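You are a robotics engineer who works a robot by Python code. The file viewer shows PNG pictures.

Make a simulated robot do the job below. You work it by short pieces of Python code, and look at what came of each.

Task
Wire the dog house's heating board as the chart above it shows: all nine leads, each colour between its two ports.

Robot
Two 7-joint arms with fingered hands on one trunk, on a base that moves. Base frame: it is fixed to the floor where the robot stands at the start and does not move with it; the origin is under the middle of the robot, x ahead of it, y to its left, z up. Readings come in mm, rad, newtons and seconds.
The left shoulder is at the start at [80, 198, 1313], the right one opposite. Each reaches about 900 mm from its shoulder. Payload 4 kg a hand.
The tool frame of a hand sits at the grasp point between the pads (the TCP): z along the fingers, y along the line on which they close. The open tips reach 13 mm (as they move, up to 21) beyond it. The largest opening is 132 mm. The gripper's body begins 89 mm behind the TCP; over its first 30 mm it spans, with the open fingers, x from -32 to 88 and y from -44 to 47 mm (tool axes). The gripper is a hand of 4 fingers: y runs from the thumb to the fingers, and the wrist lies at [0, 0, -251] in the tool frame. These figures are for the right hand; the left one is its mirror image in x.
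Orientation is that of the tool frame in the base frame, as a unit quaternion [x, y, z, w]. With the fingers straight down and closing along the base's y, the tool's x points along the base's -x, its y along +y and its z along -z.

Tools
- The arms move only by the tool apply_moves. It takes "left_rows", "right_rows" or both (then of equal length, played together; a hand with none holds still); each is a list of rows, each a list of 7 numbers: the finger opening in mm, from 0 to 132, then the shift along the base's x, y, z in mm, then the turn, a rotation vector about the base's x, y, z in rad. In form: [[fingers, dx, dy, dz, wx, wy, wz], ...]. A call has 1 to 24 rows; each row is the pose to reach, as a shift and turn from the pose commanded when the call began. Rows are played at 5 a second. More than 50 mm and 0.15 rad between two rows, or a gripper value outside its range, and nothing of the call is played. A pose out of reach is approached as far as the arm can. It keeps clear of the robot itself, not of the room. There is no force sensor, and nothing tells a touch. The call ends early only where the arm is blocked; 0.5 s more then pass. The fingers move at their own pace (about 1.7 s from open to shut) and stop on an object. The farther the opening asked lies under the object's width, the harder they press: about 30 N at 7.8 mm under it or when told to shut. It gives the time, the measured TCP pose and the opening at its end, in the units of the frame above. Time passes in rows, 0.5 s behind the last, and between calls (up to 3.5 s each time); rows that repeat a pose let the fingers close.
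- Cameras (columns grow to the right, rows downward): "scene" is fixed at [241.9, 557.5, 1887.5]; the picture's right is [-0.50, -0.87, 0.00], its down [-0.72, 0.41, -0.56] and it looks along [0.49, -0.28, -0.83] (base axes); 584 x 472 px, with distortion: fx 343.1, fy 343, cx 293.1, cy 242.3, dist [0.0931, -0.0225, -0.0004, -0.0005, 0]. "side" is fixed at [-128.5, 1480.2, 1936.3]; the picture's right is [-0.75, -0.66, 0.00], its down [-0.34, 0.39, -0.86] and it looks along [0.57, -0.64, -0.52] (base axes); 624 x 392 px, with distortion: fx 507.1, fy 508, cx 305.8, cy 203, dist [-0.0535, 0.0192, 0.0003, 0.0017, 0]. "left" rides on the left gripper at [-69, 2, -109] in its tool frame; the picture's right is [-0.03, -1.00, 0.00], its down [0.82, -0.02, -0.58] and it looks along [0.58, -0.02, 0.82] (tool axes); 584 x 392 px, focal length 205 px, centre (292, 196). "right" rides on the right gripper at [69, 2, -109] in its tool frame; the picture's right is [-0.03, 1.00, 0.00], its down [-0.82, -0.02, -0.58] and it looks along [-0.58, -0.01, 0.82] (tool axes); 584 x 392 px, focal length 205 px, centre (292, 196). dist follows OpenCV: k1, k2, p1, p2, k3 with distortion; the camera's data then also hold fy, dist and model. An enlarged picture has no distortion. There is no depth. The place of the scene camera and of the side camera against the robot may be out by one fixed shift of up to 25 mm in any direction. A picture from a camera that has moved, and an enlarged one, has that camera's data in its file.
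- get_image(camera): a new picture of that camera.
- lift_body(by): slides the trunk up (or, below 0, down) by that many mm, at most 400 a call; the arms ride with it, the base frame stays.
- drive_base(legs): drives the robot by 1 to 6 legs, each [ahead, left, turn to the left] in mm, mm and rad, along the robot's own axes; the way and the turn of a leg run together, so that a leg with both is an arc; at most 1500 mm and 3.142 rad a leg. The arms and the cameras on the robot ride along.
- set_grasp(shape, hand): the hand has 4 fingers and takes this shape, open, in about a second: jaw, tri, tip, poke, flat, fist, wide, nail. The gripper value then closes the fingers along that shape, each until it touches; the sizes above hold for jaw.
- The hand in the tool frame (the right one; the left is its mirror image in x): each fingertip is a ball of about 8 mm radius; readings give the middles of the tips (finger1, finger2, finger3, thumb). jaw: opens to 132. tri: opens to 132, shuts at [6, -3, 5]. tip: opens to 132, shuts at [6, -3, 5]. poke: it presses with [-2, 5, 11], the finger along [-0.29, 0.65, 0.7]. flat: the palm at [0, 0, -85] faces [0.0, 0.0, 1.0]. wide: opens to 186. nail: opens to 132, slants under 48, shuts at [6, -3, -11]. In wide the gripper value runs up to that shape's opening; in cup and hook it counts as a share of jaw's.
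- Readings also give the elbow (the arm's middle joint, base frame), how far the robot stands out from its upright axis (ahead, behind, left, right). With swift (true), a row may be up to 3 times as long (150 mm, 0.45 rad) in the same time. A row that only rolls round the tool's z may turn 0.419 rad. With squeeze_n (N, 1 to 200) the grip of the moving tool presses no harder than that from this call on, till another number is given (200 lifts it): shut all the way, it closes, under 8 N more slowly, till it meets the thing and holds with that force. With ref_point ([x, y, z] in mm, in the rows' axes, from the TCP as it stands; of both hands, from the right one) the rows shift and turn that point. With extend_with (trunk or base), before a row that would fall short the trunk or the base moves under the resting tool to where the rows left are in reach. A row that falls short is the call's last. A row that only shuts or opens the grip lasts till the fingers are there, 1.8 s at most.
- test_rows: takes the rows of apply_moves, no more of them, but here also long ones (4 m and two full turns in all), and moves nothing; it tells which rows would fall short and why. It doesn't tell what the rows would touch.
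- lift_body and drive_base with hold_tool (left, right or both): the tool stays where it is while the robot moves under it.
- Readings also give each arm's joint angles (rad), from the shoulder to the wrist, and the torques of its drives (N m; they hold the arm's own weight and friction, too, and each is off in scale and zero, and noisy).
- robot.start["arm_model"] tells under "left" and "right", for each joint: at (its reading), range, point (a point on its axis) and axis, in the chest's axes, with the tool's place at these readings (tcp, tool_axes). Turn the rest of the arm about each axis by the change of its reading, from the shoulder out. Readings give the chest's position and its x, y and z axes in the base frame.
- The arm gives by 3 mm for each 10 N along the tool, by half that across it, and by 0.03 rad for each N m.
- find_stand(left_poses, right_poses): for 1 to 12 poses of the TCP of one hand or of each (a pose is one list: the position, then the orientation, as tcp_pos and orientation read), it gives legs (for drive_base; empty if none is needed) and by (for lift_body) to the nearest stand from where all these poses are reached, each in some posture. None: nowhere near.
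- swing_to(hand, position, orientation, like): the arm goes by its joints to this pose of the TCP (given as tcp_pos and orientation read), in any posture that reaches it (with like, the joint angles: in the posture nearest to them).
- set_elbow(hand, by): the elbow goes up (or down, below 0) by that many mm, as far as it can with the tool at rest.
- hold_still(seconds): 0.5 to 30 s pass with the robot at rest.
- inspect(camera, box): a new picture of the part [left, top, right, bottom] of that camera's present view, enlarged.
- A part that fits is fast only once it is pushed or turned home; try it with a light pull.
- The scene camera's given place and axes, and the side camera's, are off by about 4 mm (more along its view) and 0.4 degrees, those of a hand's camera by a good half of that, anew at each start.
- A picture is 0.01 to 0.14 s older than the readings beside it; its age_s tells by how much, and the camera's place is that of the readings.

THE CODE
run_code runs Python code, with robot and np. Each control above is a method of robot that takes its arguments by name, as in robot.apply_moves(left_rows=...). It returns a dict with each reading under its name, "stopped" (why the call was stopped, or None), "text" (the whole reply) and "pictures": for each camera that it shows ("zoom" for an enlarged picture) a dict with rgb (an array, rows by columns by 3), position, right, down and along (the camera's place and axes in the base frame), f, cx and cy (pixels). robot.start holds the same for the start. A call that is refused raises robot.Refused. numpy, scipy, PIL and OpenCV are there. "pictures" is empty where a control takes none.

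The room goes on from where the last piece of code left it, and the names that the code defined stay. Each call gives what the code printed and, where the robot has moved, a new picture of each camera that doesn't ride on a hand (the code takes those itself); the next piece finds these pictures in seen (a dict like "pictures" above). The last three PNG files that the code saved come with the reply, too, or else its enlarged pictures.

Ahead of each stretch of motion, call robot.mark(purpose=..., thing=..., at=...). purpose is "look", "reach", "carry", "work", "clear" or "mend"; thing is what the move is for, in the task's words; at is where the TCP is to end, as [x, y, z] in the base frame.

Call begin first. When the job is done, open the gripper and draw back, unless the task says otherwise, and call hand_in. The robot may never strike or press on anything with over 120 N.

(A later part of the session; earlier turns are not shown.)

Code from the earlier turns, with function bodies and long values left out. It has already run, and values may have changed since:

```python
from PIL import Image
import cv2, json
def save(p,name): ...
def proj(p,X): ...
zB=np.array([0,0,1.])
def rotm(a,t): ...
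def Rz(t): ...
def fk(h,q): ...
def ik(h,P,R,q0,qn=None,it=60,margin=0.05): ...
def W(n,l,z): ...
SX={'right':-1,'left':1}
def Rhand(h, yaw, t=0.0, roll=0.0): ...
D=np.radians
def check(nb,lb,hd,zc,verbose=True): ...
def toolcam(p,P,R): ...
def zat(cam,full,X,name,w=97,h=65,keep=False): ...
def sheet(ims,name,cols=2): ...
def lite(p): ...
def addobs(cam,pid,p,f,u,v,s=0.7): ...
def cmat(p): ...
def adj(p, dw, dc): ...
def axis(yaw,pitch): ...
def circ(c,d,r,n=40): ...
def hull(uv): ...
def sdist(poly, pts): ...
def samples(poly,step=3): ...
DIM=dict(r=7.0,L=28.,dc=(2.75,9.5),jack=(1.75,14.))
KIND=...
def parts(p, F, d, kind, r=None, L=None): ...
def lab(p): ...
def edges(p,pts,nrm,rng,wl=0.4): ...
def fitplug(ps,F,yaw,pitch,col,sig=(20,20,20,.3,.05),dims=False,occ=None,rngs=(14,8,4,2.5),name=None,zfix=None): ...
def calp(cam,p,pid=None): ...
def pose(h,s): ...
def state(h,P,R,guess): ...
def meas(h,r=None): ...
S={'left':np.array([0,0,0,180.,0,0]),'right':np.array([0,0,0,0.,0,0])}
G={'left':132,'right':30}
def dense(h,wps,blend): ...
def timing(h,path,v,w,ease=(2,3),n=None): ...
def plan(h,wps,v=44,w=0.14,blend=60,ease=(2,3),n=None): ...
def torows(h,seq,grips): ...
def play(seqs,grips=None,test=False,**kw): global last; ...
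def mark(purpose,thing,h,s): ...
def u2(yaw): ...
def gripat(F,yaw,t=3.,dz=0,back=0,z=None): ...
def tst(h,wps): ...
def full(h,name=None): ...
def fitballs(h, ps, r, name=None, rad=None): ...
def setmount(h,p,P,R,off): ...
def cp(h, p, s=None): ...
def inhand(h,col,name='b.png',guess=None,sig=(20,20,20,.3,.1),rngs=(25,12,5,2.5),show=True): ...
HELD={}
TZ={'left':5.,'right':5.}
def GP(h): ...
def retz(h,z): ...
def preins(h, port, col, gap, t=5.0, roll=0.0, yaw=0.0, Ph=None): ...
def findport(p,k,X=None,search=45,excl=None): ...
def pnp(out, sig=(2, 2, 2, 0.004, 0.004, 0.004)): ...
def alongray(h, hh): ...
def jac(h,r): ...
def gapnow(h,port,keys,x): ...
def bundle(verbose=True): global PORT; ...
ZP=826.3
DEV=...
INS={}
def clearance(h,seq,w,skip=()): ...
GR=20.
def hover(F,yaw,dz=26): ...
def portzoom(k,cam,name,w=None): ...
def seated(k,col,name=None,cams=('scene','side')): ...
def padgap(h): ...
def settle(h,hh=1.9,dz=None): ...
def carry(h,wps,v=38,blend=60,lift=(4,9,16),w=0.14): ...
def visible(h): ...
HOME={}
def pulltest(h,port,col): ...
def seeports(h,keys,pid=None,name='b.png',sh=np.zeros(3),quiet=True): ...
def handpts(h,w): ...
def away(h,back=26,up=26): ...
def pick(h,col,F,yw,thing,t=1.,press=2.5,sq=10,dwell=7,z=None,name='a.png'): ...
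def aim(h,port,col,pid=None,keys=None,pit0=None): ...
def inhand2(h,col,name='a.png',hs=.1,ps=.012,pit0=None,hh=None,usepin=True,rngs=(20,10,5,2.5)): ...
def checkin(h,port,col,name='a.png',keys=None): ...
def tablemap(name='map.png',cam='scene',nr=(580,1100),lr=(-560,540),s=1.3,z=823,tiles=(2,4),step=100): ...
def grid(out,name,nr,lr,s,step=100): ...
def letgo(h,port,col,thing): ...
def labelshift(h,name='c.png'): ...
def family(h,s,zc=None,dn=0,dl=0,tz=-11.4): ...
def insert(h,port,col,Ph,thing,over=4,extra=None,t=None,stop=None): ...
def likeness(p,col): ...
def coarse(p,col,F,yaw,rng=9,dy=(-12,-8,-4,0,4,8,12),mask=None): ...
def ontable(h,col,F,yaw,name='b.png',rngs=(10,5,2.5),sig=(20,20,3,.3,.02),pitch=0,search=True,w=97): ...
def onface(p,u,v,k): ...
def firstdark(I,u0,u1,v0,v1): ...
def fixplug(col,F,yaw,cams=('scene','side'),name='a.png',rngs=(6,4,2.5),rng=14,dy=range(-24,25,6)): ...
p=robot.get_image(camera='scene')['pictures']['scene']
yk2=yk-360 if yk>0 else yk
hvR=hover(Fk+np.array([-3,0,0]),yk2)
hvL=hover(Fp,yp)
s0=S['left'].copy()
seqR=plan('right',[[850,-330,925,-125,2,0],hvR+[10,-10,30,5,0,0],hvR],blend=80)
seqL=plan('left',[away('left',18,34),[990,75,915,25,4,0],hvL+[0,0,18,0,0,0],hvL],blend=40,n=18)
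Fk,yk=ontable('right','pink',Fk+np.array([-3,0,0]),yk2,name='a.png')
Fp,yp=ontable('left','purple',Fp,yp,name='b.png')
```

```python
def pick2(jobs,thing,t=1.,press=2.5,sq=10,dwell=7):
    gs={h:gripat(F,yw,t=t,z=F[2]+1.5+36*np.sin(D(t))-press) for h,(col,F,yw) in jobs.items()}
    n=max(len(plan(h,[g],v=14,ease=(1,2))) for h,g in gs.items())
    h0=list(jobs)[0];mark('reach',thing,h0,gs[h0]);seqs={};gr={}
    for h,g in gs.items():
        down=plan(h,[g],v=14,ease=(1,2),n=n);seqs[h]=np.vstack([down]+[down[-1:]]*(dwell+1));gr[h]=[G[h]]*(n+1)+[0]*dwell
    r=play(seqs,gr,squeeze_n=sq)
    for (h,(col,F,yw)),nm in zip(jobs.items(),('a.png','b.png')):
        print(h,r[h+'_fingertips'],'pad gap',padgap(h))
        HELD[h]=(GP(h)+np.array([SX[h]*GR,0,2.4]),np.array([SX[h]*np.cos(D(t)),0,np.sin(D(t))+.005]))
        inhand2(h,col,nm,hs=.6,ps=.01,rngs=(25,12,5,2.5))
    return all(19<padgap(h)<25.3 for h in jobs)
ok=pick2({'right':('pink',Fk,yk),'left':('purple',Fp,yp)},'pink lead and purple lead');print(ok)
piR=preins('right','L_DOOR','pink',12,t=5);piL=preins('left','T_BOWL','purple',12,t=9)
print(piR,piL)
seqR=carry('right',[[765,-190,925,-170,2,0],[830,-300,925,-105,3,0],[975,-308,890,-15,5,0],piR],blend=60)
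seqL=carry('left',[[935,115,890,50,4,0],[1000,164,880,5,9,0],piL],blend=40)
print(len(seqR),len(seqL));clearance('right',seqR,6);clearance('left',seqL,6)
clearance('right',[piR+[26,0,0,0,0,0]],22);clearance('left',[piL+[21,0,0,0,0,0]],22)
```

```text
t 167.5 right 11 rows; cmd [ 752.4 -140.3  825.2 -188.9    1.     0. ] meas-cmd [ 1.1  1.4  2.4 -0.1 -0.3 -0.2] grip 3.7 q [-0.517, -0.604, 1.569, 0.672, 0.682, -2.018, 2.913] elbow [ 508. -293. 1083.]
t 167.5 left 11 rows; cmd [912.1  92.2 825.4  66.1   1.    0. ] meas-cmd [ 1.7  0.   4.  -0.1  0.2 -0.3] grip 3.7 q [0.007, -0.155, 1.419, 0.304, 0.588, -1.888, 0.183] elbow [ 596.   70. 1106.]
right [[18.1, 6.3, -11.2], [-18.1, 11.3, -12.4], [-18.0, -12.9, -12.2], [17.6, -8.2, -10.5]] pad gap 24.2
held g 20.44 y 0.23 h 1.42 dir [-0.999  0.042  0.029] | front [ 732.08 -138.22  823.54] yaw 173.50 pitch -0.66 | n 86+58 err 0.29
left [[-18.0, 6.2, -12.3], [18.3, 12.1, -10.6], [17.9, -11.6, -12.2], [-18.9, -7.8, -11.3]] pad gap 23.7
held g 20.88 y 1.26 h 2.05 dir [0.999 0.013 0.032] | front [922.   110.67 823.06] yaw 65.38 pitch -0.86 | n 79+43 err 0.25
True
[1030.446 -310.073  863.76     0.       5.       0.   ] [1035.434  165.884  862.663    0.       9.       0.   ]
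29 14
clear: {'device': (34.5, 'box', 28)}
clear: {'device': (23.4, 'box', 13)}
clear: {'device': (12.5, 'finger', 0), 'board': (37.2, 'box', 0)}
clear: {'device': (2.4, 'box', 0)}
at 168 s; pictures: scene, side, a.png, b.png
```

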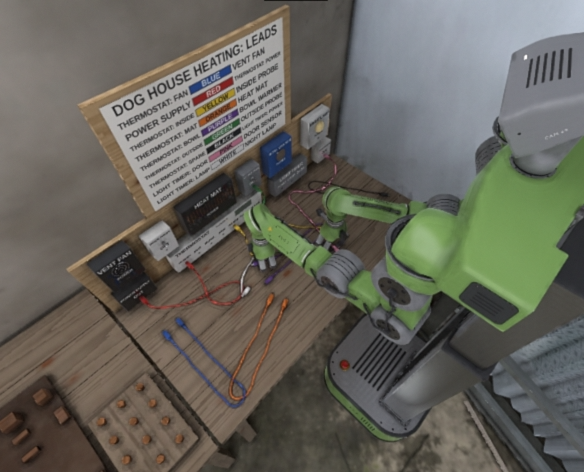

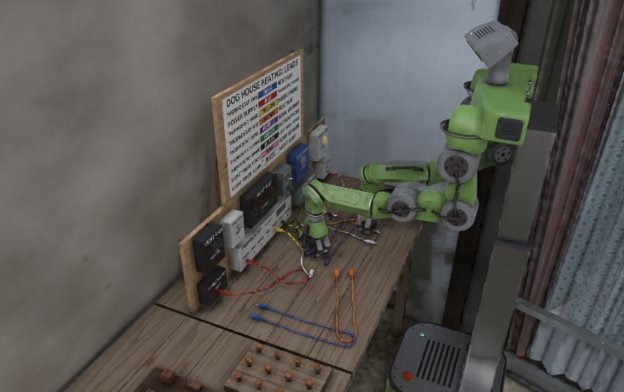

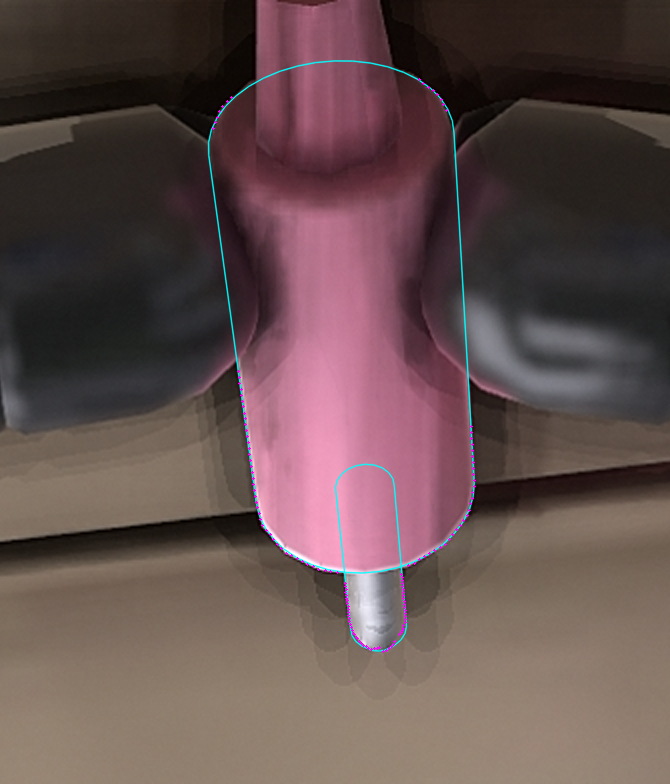

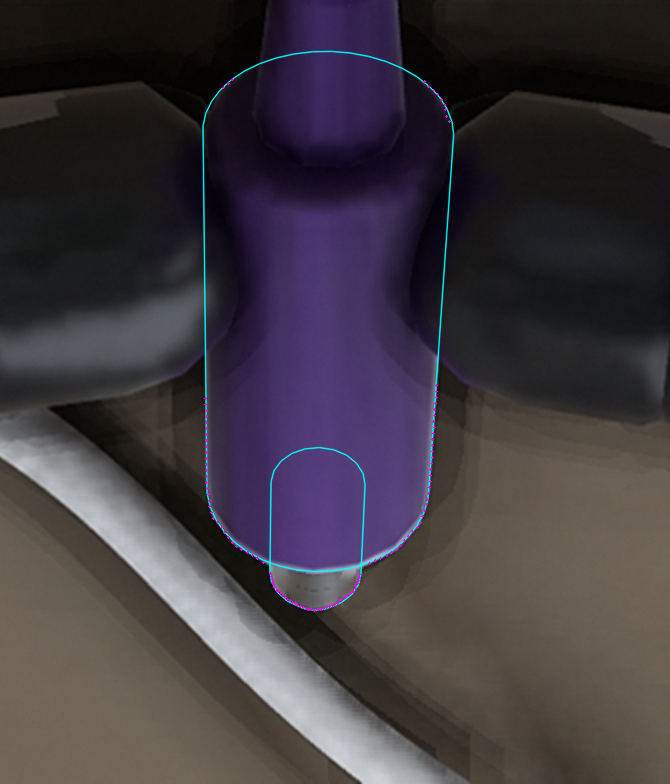

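```python
seqR=carry('right',[[765,-190,925,-170,2,0],[830,-300,925,-105,3,0],[975,-308,890,-15,5,0],piR],blend=60,v=42,w=.145)
print(len(seqR))
mark('carry','pink lead and purple lead','right',piR)
r=play({'right':seqR,'left':seqL});print(padgap('right'),padgap('left'))
PhR=aim('right','L_DOOR','pink','r2');Image.open('a.png').save('b.png');Image.open('hand.png').save('c.png')
PhL=aim('left','T_BOWL','purple','l8')
sheet([np.array(Image.open('c.png')),np.array(Image.open('hand.png'))],'c.png',2);Image.open('b.png').save('b.png');Image.open('a.png').save('a.png')
```

```text
28
t 174.9 right 28 rows; cmd [1030.4 -310.1  863.8    0.     5.     0. ] meas-cmd [ 2.2 -0.8  2.2 -0.  -0.1 -0.3] grip 2.6 q [-0.031, 0.475, 0.464, 0.867, 0.73, -2.131, -0.806] elbow [ 686. -317. 1068.]
t 174.9 left 28 rows; cmd [1035.4  165.9  862.7    0.     9.     0. ] meas-cmd [ 0.5  0.2  0.8  0.4  0.4 -0.2] grip 2.7 q [0.185, 0.335, 0.948, 0.354, 0.585, -1.778, -1.196] elbow [ 678.  109. 1115.]
24.3 23.3
held g 20.03 y 0.14 h 1.52 dir [-0.998  0.035  0.052] | front [1050.59 -309.23  862.95] yaw 2.01 pitch 2.02 | n 83+56 err 0.31
ports seen ['L_DOOR'] missed []
pnp shift [-0.99  1.   -1.51] turn [0.    0.001 0.001] res px [-0.  0.]
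port [1075.82 -307.28  862.67] layout [1076.92 -308.39  864.35]
held g 20.58 y 1.10 h 2.03 dir [0.999 0.009 0.05 ] | front [1056.21  164.6   862.87] yaw -0.53 pitch 6.15 | n 72+42 err 0.34
ports seen ['T_BOWL'] missed []
pnp shift [-0.73 -0.33 -1.24] turn [-0.     0.001 -0.   ] res px [0. 0.]
port [1076.6   163.86  862.98] layout [1077.4   164.23  864.35]
at 183 s; pictures: scene, side, c.png, b.png, a.png
```

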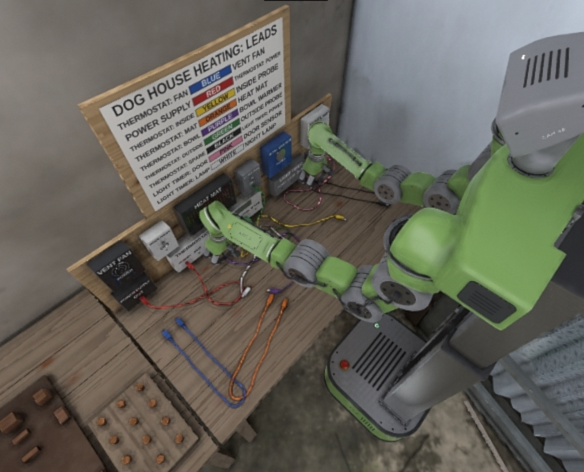

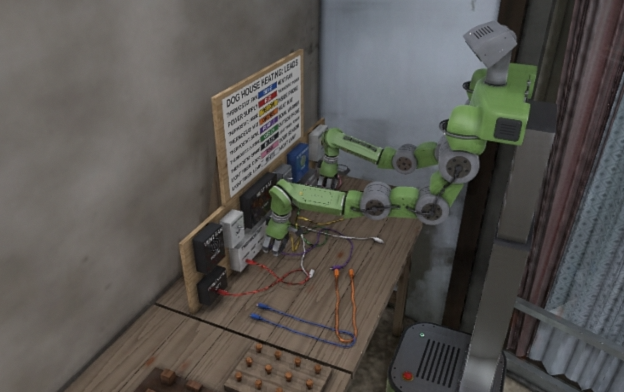

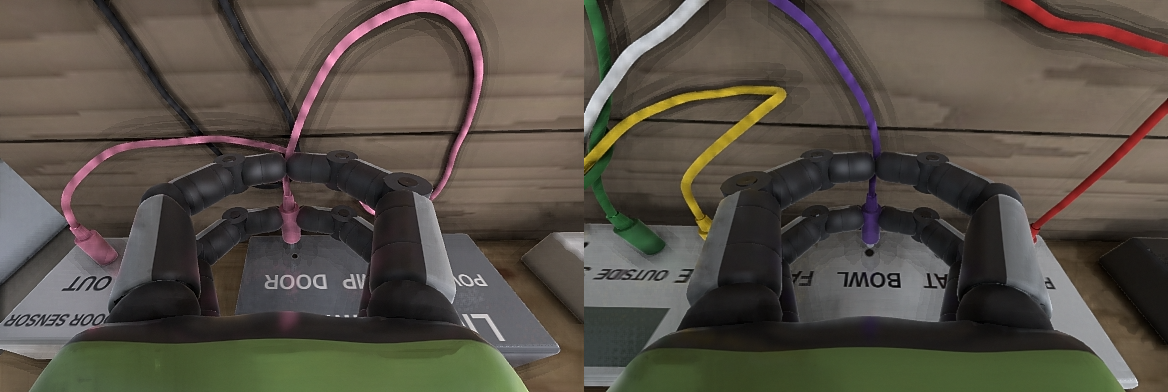

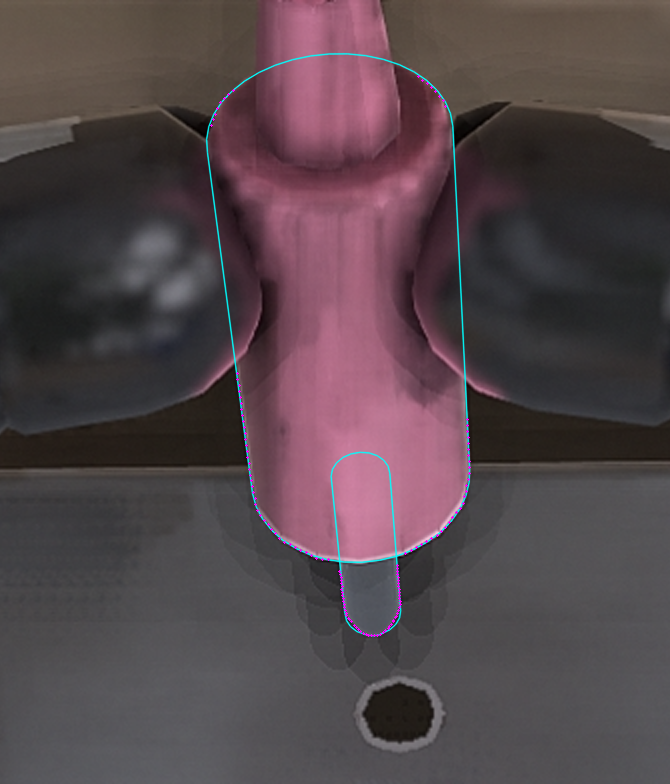

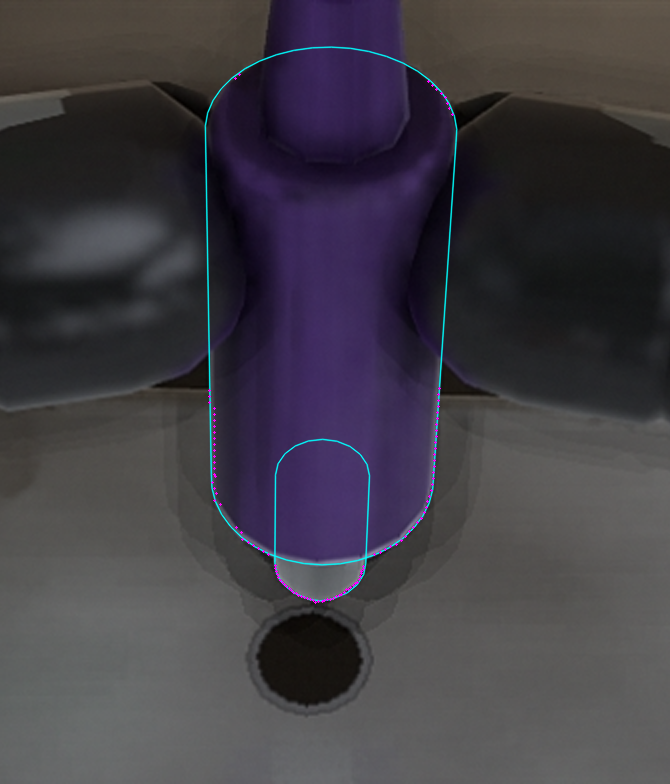

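```python
r=insert('right','L_DOOR','pink',PhR,'pink lead')
r=insert('left','T_BOWL','purple',PhL,'purple lead')
e=checkin('right','L_DOOR','pink','a.png');e=checkin('left','T_BOWL','purple','b.png')
```

```text
gap 11.2 misalign 2.0 deg first step [ 4.2  2.7 -0.7 -2.   0.   0. ]
clear: {'device': (12.2, 'finger', 0), 'board': (38.1, 'box', 0)}
t 186.5 right 9 rows; cmd [1059.6 -307.4  864.8   -2.     5.     0. ] meas-cmd [-3.5  0.5  0.3  0.  -0.2 -0.3] grip 2.6 q [-0.04, 0.632, 0.358, 0.744, 0.66, -2.021, -0.827] elbow [ 710. -318. 1093.]
[0.8, 31.33, 14.41, 9.26, 0.01, 1.97, 0.19] short of home by -0.5
gap 11.4 misalign 6.1 deg first step [ 4.4 -0.9 -0.7  0.5  0.   0. ]
clear: {'device': (3.1, 'box', 0)}
t 188.5 left 8 rows; cmd [1059.7  165.   866.9    0.5    9.     0. ] meas-cmd [-3.9  0.5  0.3 -0.3  0.  -0.2] grip 2.6 q [0.176, 0.497, 0.803, 0.293, 0.56, -1.73, -1.211] elbow [ 702.  111. 1131.]
[-0.52, 26.51, 12.44, 7.81, 0.12, 2.18, -0.01] short of home by -0.1
held g 19.35 y -0.02 h 1.48 dir [-0.998  0.033  0.055] | front [1079.11 -307.47  863.96] yaw -0.12 pitch 1.86 | n 82+0 err 0.26
ports seen ['L_POWER'] missed ['L_LAMP']
pnp shift [1.59 0.24 1.34] turn [ 0.    -0.001  0.   ] res px [-0. -0.]
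front to port (n,l,z): [-0.56 -0.64  1.78]
held g 19.47 y 1.16 h 2.01 dir [0.986 0.022 0.167] | front [1079.48  163.56  864.65] yaw -0.72 pitch -0.64 | n 66+0 err 0.34
ports seen [] missed []
at 189 s; pictures: scene, side, a.png, b.png
```

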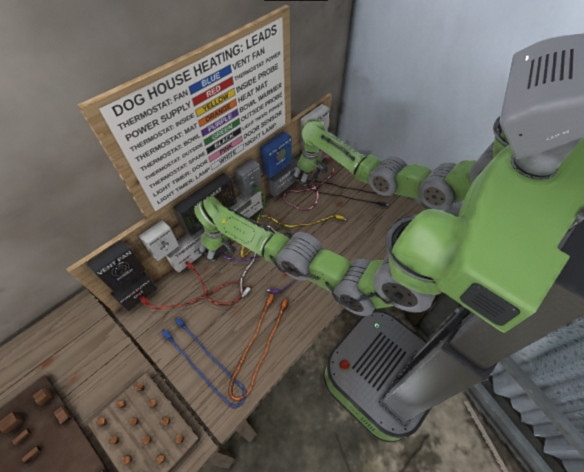

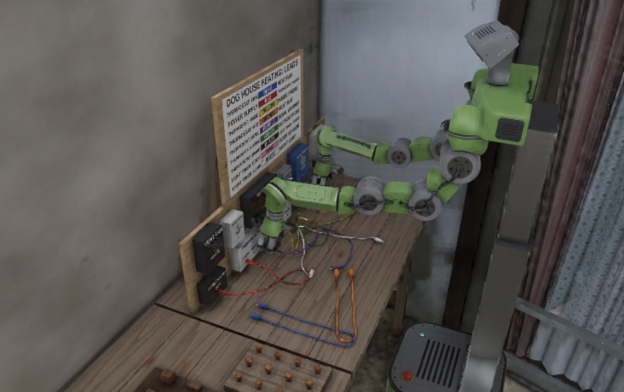

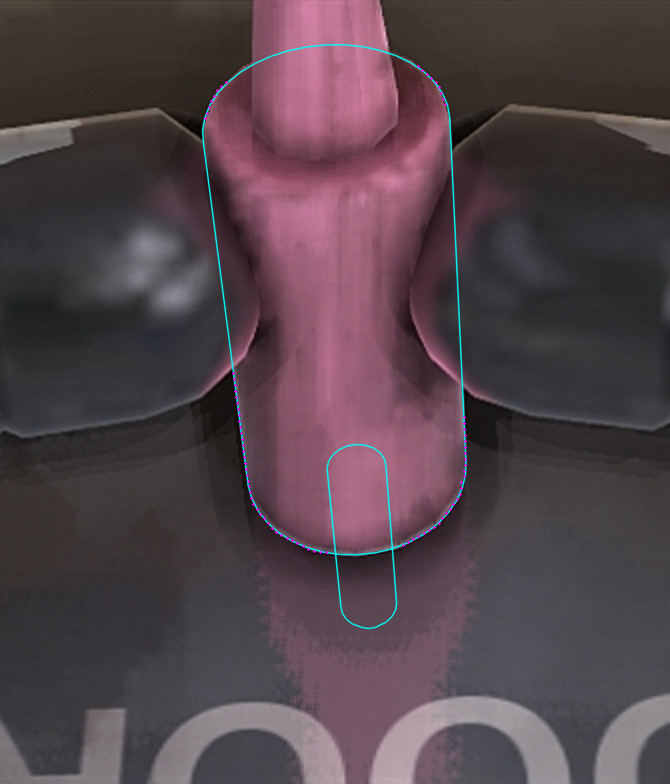

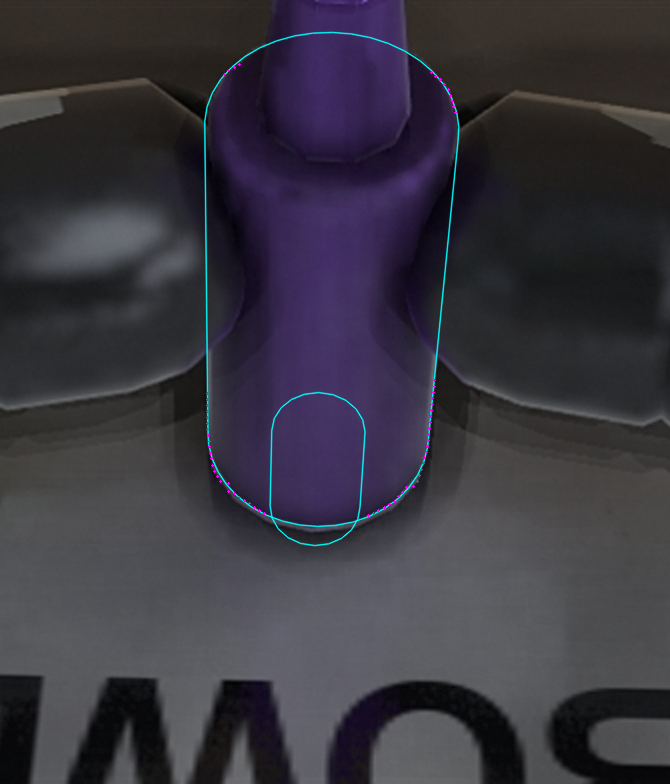

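```python
def pull2(jobs):
    seqs={}
    for h in jobs:
        s=HOME[h]+[-2.2,0,0,0,0,0];seqs[h]=np.array([(S[h]+s)/2,s])
    r=play(seqs)
    for (h,(port,col)),nm in zip(jobs.items(),('a.png','b.png')):
        print(h,'torques',r[h+'_joint torques'],'hand against home',round(meas(h)[0]-HOME[h][0],1));checkin(h,port,col,None)
pull2({'right':('L_DOOR','pink'),'left':('T_BOWL','purple')})
tablemap('map.png','scene'); tablemap('map2.png','side');sheet(seated('L_DOOR','pink')+seated('T_BOWL','purple'),'c.png',4)
```

```text
t 189.8 right 2 rows; cmd [1053.4 -307.4  864.5   -2.     5.     0. ] meas-cmd [ 2.6  0.7  0.6 -0.1 -0.1 -0.2] grip 2.6 q [-0.04, 0.604, 0.382, 0.764, 0.674, -2.04, -0.815] elbow [ 705. -318. 1089.]
t 189.8 left 2 rows; cmd [1053.5  165.   865.9    0.5    9.     0. ] meas-cmd [ 2.1  0.8  0.4 -0.2  0.2 -0.3] grip 2.4 q [0.178, 0.454, 0.848, 0.311, 0.567, -1.744, -1.204] elbow [ 691.  112. 1128.]
right torques [-0.01, 22.16, 10.71, 5.84, 0.33, -0.05, 0.26] hand against home 0.4
held g 20.16 y -0.10 h 1.48 dir [-0.998  0.033  0.057] | front [1073.72 -307.54  863.63] yaw -0.09 pitch 1.72 | n 84+0 err 0.25
ports seen [] missed []
left torques [0.76, 20.16, 9.97, 5.31, -0.25, -1.1, 0.0] hand against home -0.1
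held g 20.44 y 0.97 h 2.02 dir [0.987 0.02  0.161] | front [1074.25  163.78  863.84] yaw -0.58 pitch -0.25 | n 67+0 err 0.25
ports seen [] missed []
at 190 s; pictures: scene, side, map.png, map2.png, c.png
```

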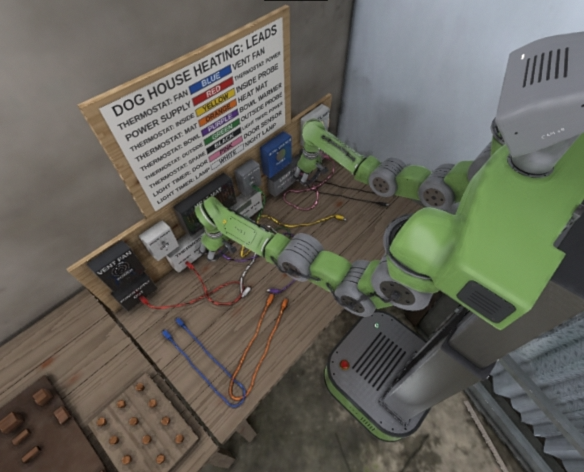

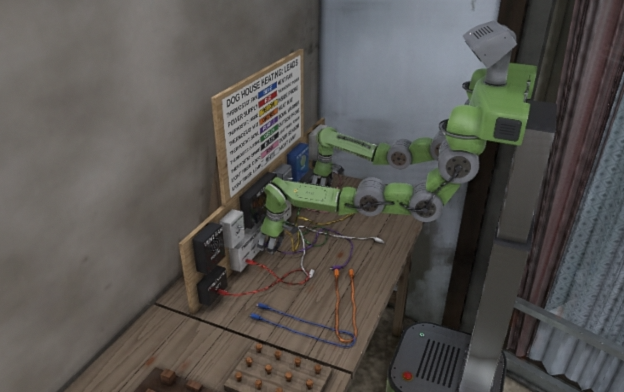

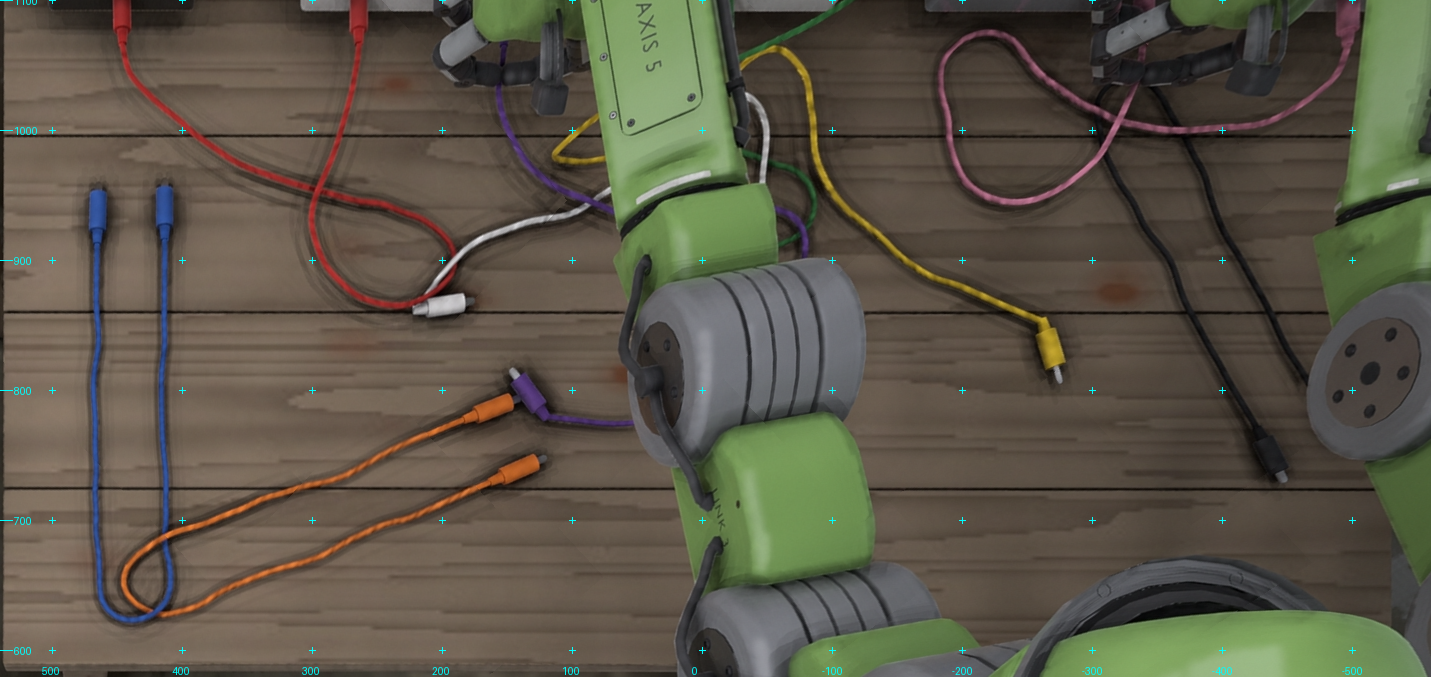

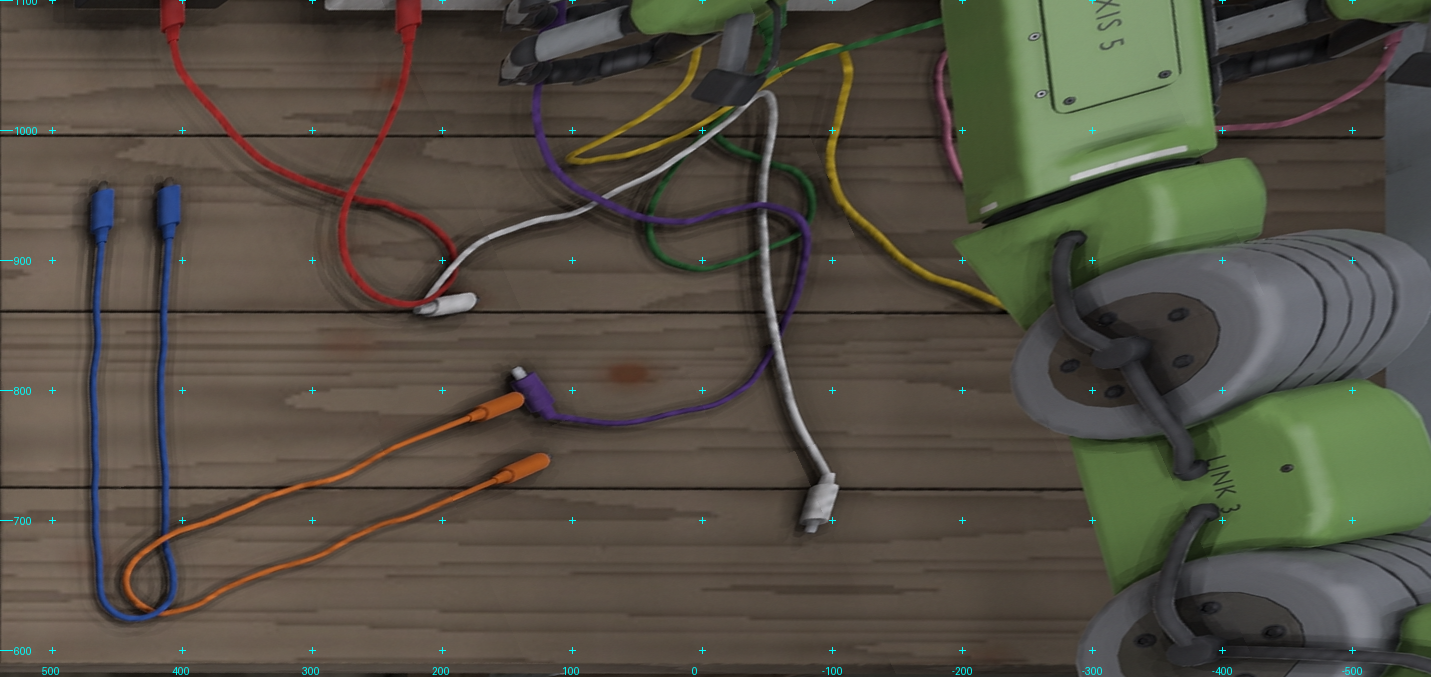

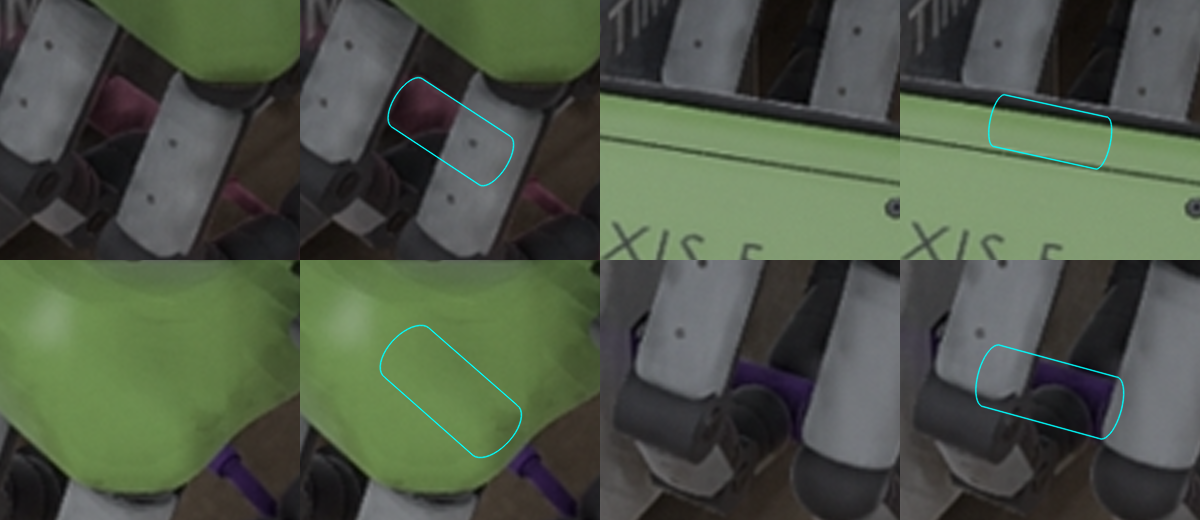

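```python
def look(cam,X,w,name,h=None):
    f=calp(cam,robot.start['pictures'][cam]) if cam in('scene','side') else cp(cam,full(cam))
    return zat(cam,f,W(*X),name,w,h or int(w*.67))
a=look('side',(1000,-20,850),90,'z1');b=look('scene',(1000,-40,850),100,'z2')
save(a,'a.png');save(b,'b.png')
p=robot.inspect(camera='left',box=[0,0,300,260])['pictures']['zoom'];save(p,'c.png')
```

```text
at 190 s; pictures: a.png, b.png, c.png
```

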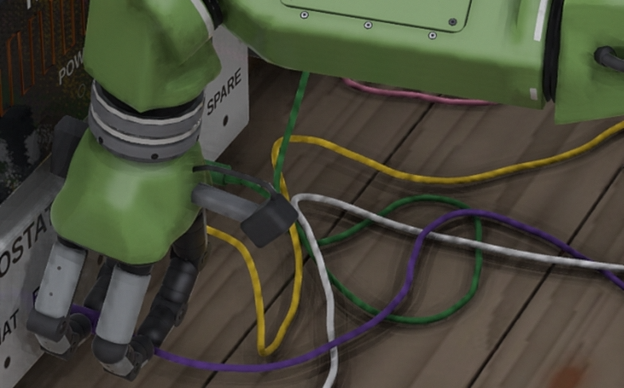

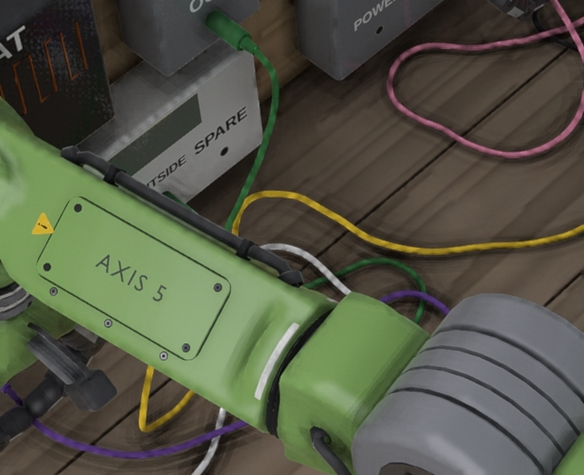

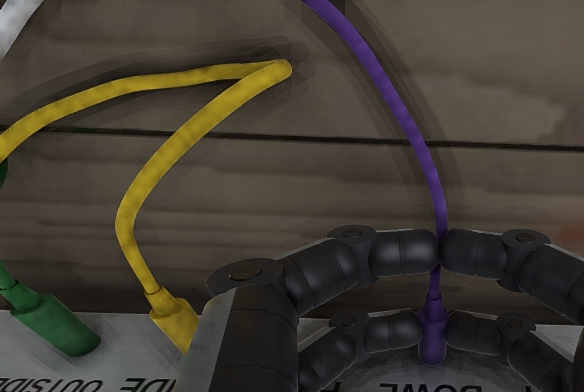

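```python
print([ (j['range']) for j in robot.start['arm_model']['left']['joints']] if 'joints' in robot.start['arm_model']['left'] else robot.start['arm_model']['left'].keys());print(DEV)
Fy,yy=fixplug('yellow',(818,-272),-165,cams=('scene',),name='a.png')
Fb,yb=fixplug('black',(738,-442),-152,cams=('scene',),name='b.png')
for y in (yy,yy+360):
    hv=hover(Fy,y)
    seq=plan('left',[away('left',18,34),[950,60,930,y*.3,4,0],hv+[10,30,30,-y*.1,0,0],hv],blend=60)
    sr=plan('right',[away('right',18,34),[900,-420,915,-70,3,0],hover(Fb,yb)+[10,0,20,5,0,0],hover(Fb,yb)],blend=60)
    play({'left':seq,'right':sr},test=True)
```

```text
dict_keys(['at', 'range', 'point', 'axis', 'slides', 'tcp', 'tool_axes'])
[(394, 500, 848, 928), (389, 493, 967, 1094), (269, 347, 967, 1065), (-88, 311, 846, 948), (22, 222, 963, 1083), (-98, -19, 967, 1072), (-259, -137, 967, 1087), (-351, -160, 844, 935), (-472, -346, 967, 1090), (-505, -418, 845, 934)]
yellow front [ 818.3 -269.2  826.3] yaw -163.5 33 0.07
black front [ 721.4 -435.3  826.3] yaw -171.5 22 0.51
24 rows; every row is in reach
left fingertips at the last pose, as now bent (base frame): [[905.0, 24.0, 854.0], [872.0, 9.0, 855.0], [885.0, -10.0, 855.0], [914.0, 13.0, 854.0]]
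right fingertips at the last pose, as now bent (base frame): [[872.0, -180.0, 854.0], [842.0, -200.0, 855.0], [832.0, -180.0, 855.0], [866.0, -168.0, 854.0]]
27 rows; every row is in reach
left fingertips at the last pose, as now bent (base frame): [[905.0, 24.0, 854.0], [872.0, 9.0, 855.0], [885.0, -10.0, 855.0], [914.0, 13.0, 854.0]]
right fingertips at the last pose, as now bent (base frame): [[872.0, -180.0, 854.0], [842.0, -200.0, 855.0], [832.0, -180.0, 855.0], [866.0, -168.0, 854.0]]
at 190 s; pictures: scene, side, a.png, b.png
```

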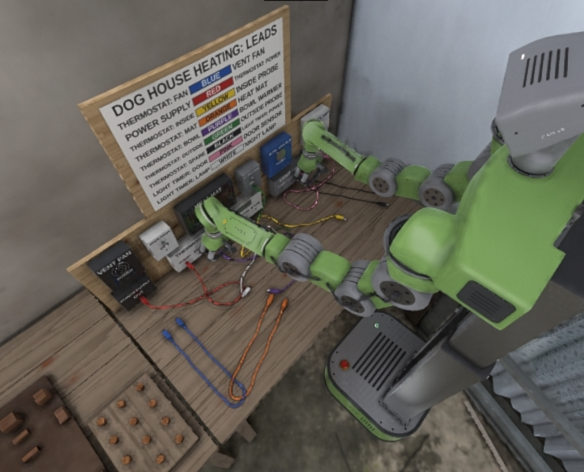

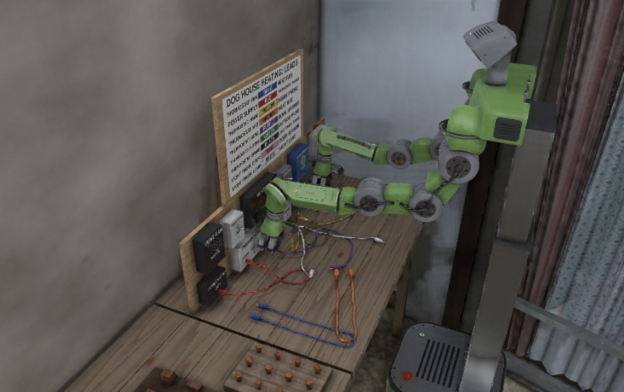

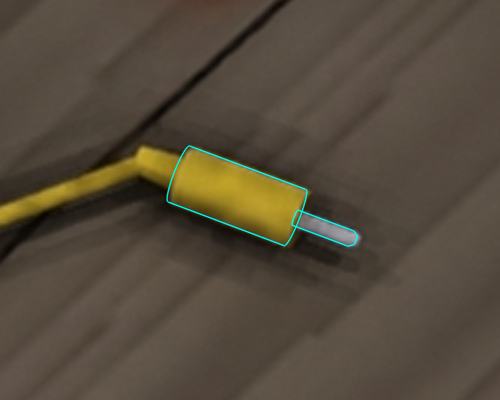

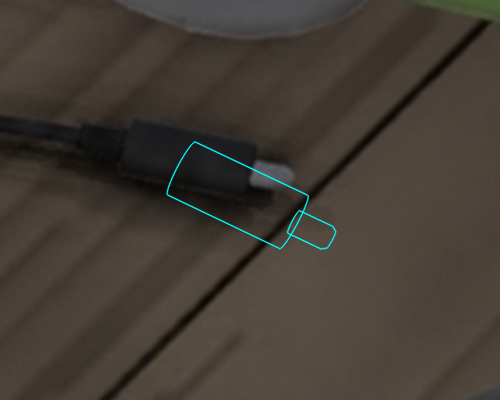

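```python
print(robot.start['arm_model']['left']['range'])
Fb,yb=fixplug('black',(738,-442),-152,cams=('scene',),name='b.png',rng=2,dy=(0,))
```

```text
[[-1.8675, 1.8675], [-1.15192, 2.16421], [-0.45379, 1.65806], [0.03491, 2.56563], [-2.86234, 2.86234], [-2.86234, 2.86234], [-3.00197, 3.00197]]
black front [ 738.4 -444.   826.3] yaw -153.7 24 0.24
at 190 s; pictures: b.png
```

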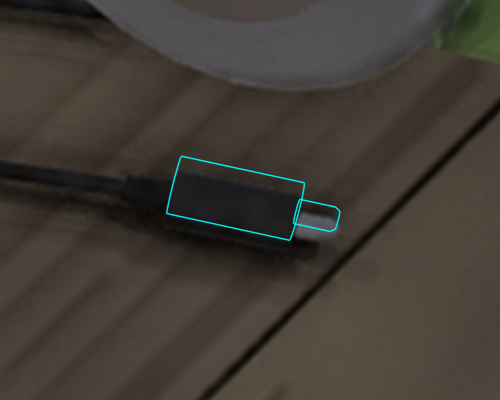

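```python
Fb=np.array([737.5,-442,ZP]);yb=-153
print('left');family('left',hover(Fy,yy));print('right');family('right',hover(Fb,yb))
for s in ([830,-150,960,-130,2,0],[835,50,975,-90,2,0],[800,330,990,-30,3,0],[1030,308,985,0,3,0]):
    print(s);family('left',np.array(s,float))
```

```text
left
    [-0.68  0.24  1.08  0.3   0.67 -1.99 -3.09] J3 [ 486.   43. 1125.] J4 [ 620.  -65. 1117.]
    [-0.68  0.26  0.86  0.6   0.76 -2.14 -3.  ] J3 [ 490.   40. 1126.] J4 [ 619.  -65. 1085.]
    [-0.68  0.35  0.56  0.9   0.85 -2.3  -2.9 ] J3 [ 501.   31. 1130.] J4 [ 621.  -66. 1056.]
    [-0.68  0.51  0.17  1.2   0.95 -2.43 -2.81] J3 [ 520.   16. 1141.] J4 [ 624.  -68. 1034.]
    [-0.68  0.78 -0.38  1.5   2.2  -3.82 -1.56] J3 [ 548.   -7. 1169.] J4 [ 625.  -69. 1028.]
right
    [ 0.29 -0.94  2.12  0.3   0.55 -1.8   1.37] J3 [ 325. -289. 1189.] J4 [ 487. -337. 1158.]
    [ 0.29 -0.91  1.9   0.6   0.63 -1.96  1.45] J3 [ 328. -290. 1185.] J4 [ 482. -336. 1123.]
    [ 0.29 -0.8   1.63  0.9   0.74 -2.16  1.56] J3 [ 339. -293. 1171.] J4 [ 481. -335. 1083.]
    [ 0.29 -0.64  1.3   1.2   0.89 -2.38  1.71] J3 [ 359. -299. 1153.] J4 [ 485. -336. 1042.]
    [ 0.29 -0.43  0.92  1.5   2.01 -3.62  2.83] J3 [ 388. -308. 1135.] J4 [ 494. -339. 1004.]
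[830, -150, 960, -130, 2, 0]
    [-0.47 -0.21  1.75  0.3   0.9  -2.34 -2.5 ] J3 [ 425.   83. 1124.] J4 [ 576.    7. 1154.]
    [-0.47 -0.18  1.53  0.6   1.06 -2.55 -2.33] J3 [ 428.   81. 1123.] J4 [ 582.    4. 1121.]
    [-0.47 -0.1   1.26  0.9   1.85 -3.38 -1.55] J3 [ 441.   75. 1121.] J4 [ 591.   -1. 1087.]
    [-0.47 -3.77  3.78  1.5   2.6  -4.45 -0.81] J3 [ 545.   23. 1423.] J4 [ 577.    6. 1256.]
    [-0.47  1.96 -2.31  2.1   0.8  -2.19 -2.6 ] J3 [ 595.   -3. 1351.] J4 [ 573.    8. 1181.]
[835, 50, 975, -90, 2, 0]
    [ 0.03 -0.6   2.12  0.3   0.87 -2.28 -2.33] J3 [ 360.   65. 1150.] J4 [ 530.   69. 1176.]
    [ 0.03 -0.57  1.9   0.6   1.02 -2.5  -2.17] J3 [ 365.   65. 1147.] J4 [ 537.   69. 1141.]
    [ 0.03 -0.47  1.62  0.9   1.32 -2.85 -1.86] J3 [ 380.   66. 1138.] J4 [ 548.   70. 1104.]
[800, 330, 990, -30, 3, 0]
    [ 0.72 -0.28  1.87  0.3   0.96 -2.4  -1.89] J3 [ 421.   37. 1127.] J4 [ 547.  147. 1166.]
    [ 0.72 -0.25  1.65  0.6   1.15 -2.63 -1.7 ] J3 [ 424.   40. 1125.] J4 [ 554.  153. 1133.]
[1030, 308, 985, 0, 3, 0]
    [ 0.42  0.79  0.71  0.3   0.78 -2.17 -1.22] J3 [ 564.  116. 1169.] J4 [ 720.  184. 1192.]
    [ 0.42  0.82  0.48  0.6   0.89 -2.34 -1.11] J3 [ 568.  117. 1173.] J4 [ 724.  186. 1161.]
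    [ 0.42  0.93  0.14  0.9   1.   -2.48 -1.01] J3 [ 579.  122. 1188.] J4 [ 729.  189. 1139.]
    [ 0.42  1.2  -0.41  1.2   1.02 -2.52 -0.98] J3 [ 599.  131. 1227.] J4 [ 731.  189. 1134.]
at 190 s; pictures: none, as the robot has not moved
```

```python
def letgo2(jobs,thing,w=22):
    for h,(port,col) in jobs.items(): INS[port]=col
    h0=list(jobs)[0];mark('clear',thing,h0,HOME[h0]+[-25,0,25,0,0,0])
    return play({h:np.array([HOME[h]+[-.7,0,0,0,0,0]]*3) for h in jobs},{h:w for h in jobs})
r=letgo2({'right':('L_DOOR','pink'),'left':('T_BOWL','purple')},'pink lead and purple lead')
hvL=hover(Fy,yy);hvR=hover(Fb,yb)
seqL=plan('left',[away('left',18,34),[950,70,925,-50,4,0],hvL+[15,40,30,18,0,0],hvL],blend=60,w=.147)
seqR=plan('right',[away('right',18,34),[900,-420,915,-70,3,0],hvR+[10,0,20,5,0,0],hvR],blend=60,w=.147)
print(len(seqL),len(seqR));clearance('left',seqL,22,skip=['T_BOWL']);clearance('right',seqR,22,skip=['L_DOOR'])
mark('reach','yellow lead','left',hvL)
r=play({'left':seqL,'right':seqR})
Fy,yy=ontable('left','yellow',Fy,yy,name='a.png')
Fb,yb=ontable('right','black',Fb,yb,name='b.png',search=False)
sheet(seated('L_DOOR','pink')+seated('T_BOWL','purple'),'c.png',4)
```

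```text
t 191.5 right 3 rows; cmd [1054.9 -307.4  864.5   -2.     5.     0. ] meas-cmd [ 2.   0.   1.3  0.  -0.2 -0.2] grip 22.1 q [-0.04, 0.609, 0.377, 0.759, 0.67, -2.035, -0.819] elbow [ 705. -318. 1089.]
t 191.5 left 3 rows; cmd [1055.   165.   865.9    0.5    9.     0. ] meas-cmd [ 0.7  1.8  1.7 -0.2  0.2 -0.3] grip 23.2 q [0.178, 0.459, 0.843, 0.307, 0.567, -1.742, -1.206] elbow [ 695.  112. 1126.]
22 21
clear: {'device': (14.0, 'box', 0)}
clear: {'device': (21.7, 'finger', 0)}
t 197.0 left 22 rows; cmd [ 837.5 -263.5  854.3 -163.5    1.     0. ] meas-cmd [ 0.6 -1.6  0.7  0.3  0.  -0.2] grip 23.2 q [-0.675, 0.284, 0.845, 0.586, 0.756, -2.145, -2.997] elbow [ 619.  -66. 1085.]
t 197.0 right 22 rows; cmd [ 755.3 -432.9  854.3 -153.     1.     0. ] meas-cmd [ 1.9  2.5 -1.2 -0.1  0.1 -0.1] grip 22.1 q [0.284, -0.738, 1.515, 0.993, 0.785, -2.231, 1.609] elbow [ 483. -335. 1071.]
plug front [ 814.8  -267.29  824.97] yaw,pitch [-163.98    0.77] 161 0.13
plug front [ 738.46 -441.32  826.71] yaw,pitch [-152.67   -1.99] 119 0.27
at 197 s; pictures: scene, side, a.png, b.png, c.png
```

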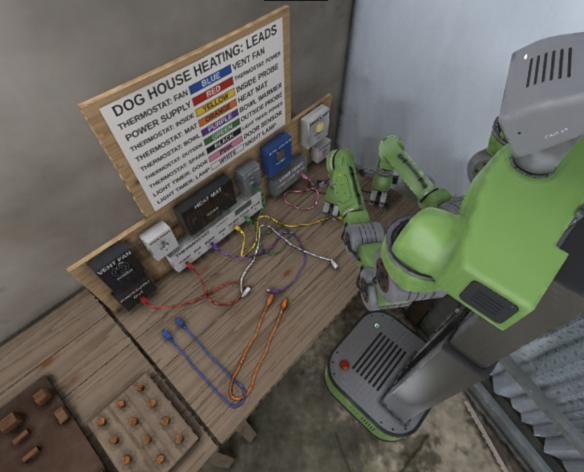

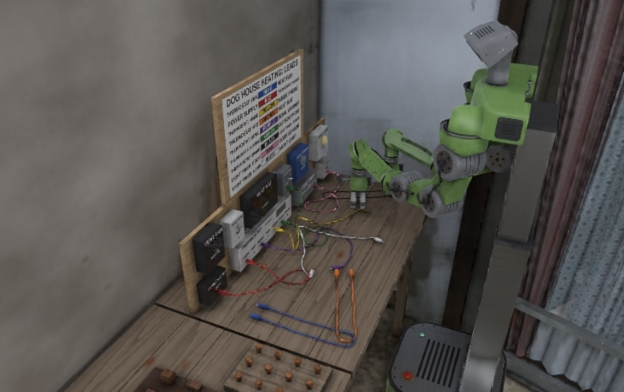

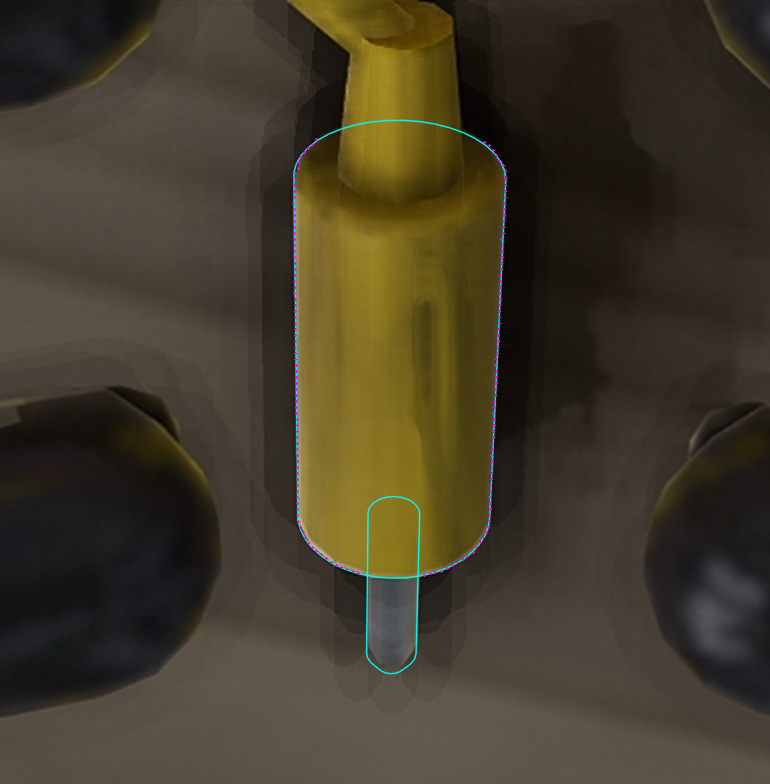

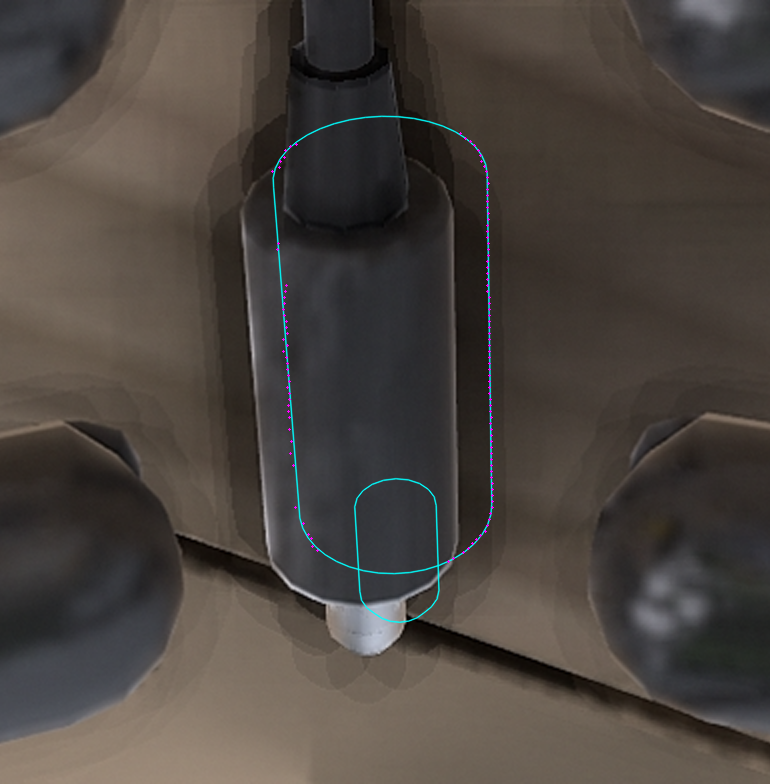

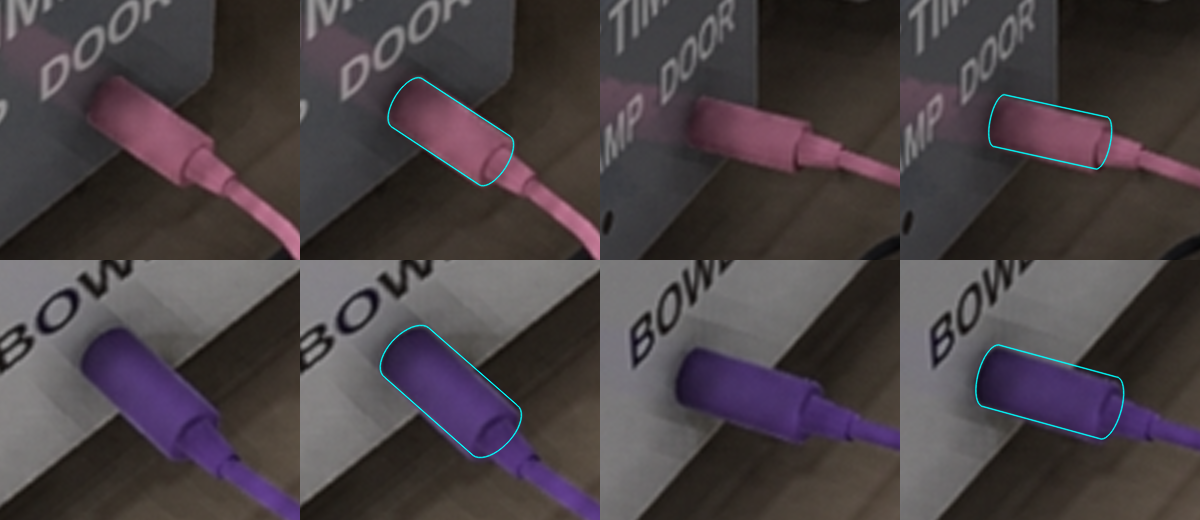

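```python
def footprint(h,F,yw,name,t=1.,w=170,op=22):
    f=cp(h,full(h));g=gripat(F,yw,t=t,z=F[2]+1.5);P,R=pose(h,g)
    zp=cp(h,zat(h,f,W(*F)-30*axis(D(yw),0),'zp',w,int(w*.67)));im=zp['rgb'].copy()
    for x in(18,-18):
        for s in(1,-1):
            c=P+R@np.array([x,s*(op/2+8),TZ[h]]);pts=proj(zp,circ(c,zB,8));cv2.polylines(im,[np.round(pts).astype(np.int32)],True,(0,255,255),1,cv2.LINE_AA)
    Image.fromarray(im).save(name)
footprint('left',Fy,yy,'a.png')
```

```text
at 197 s; pictures: a.png
```

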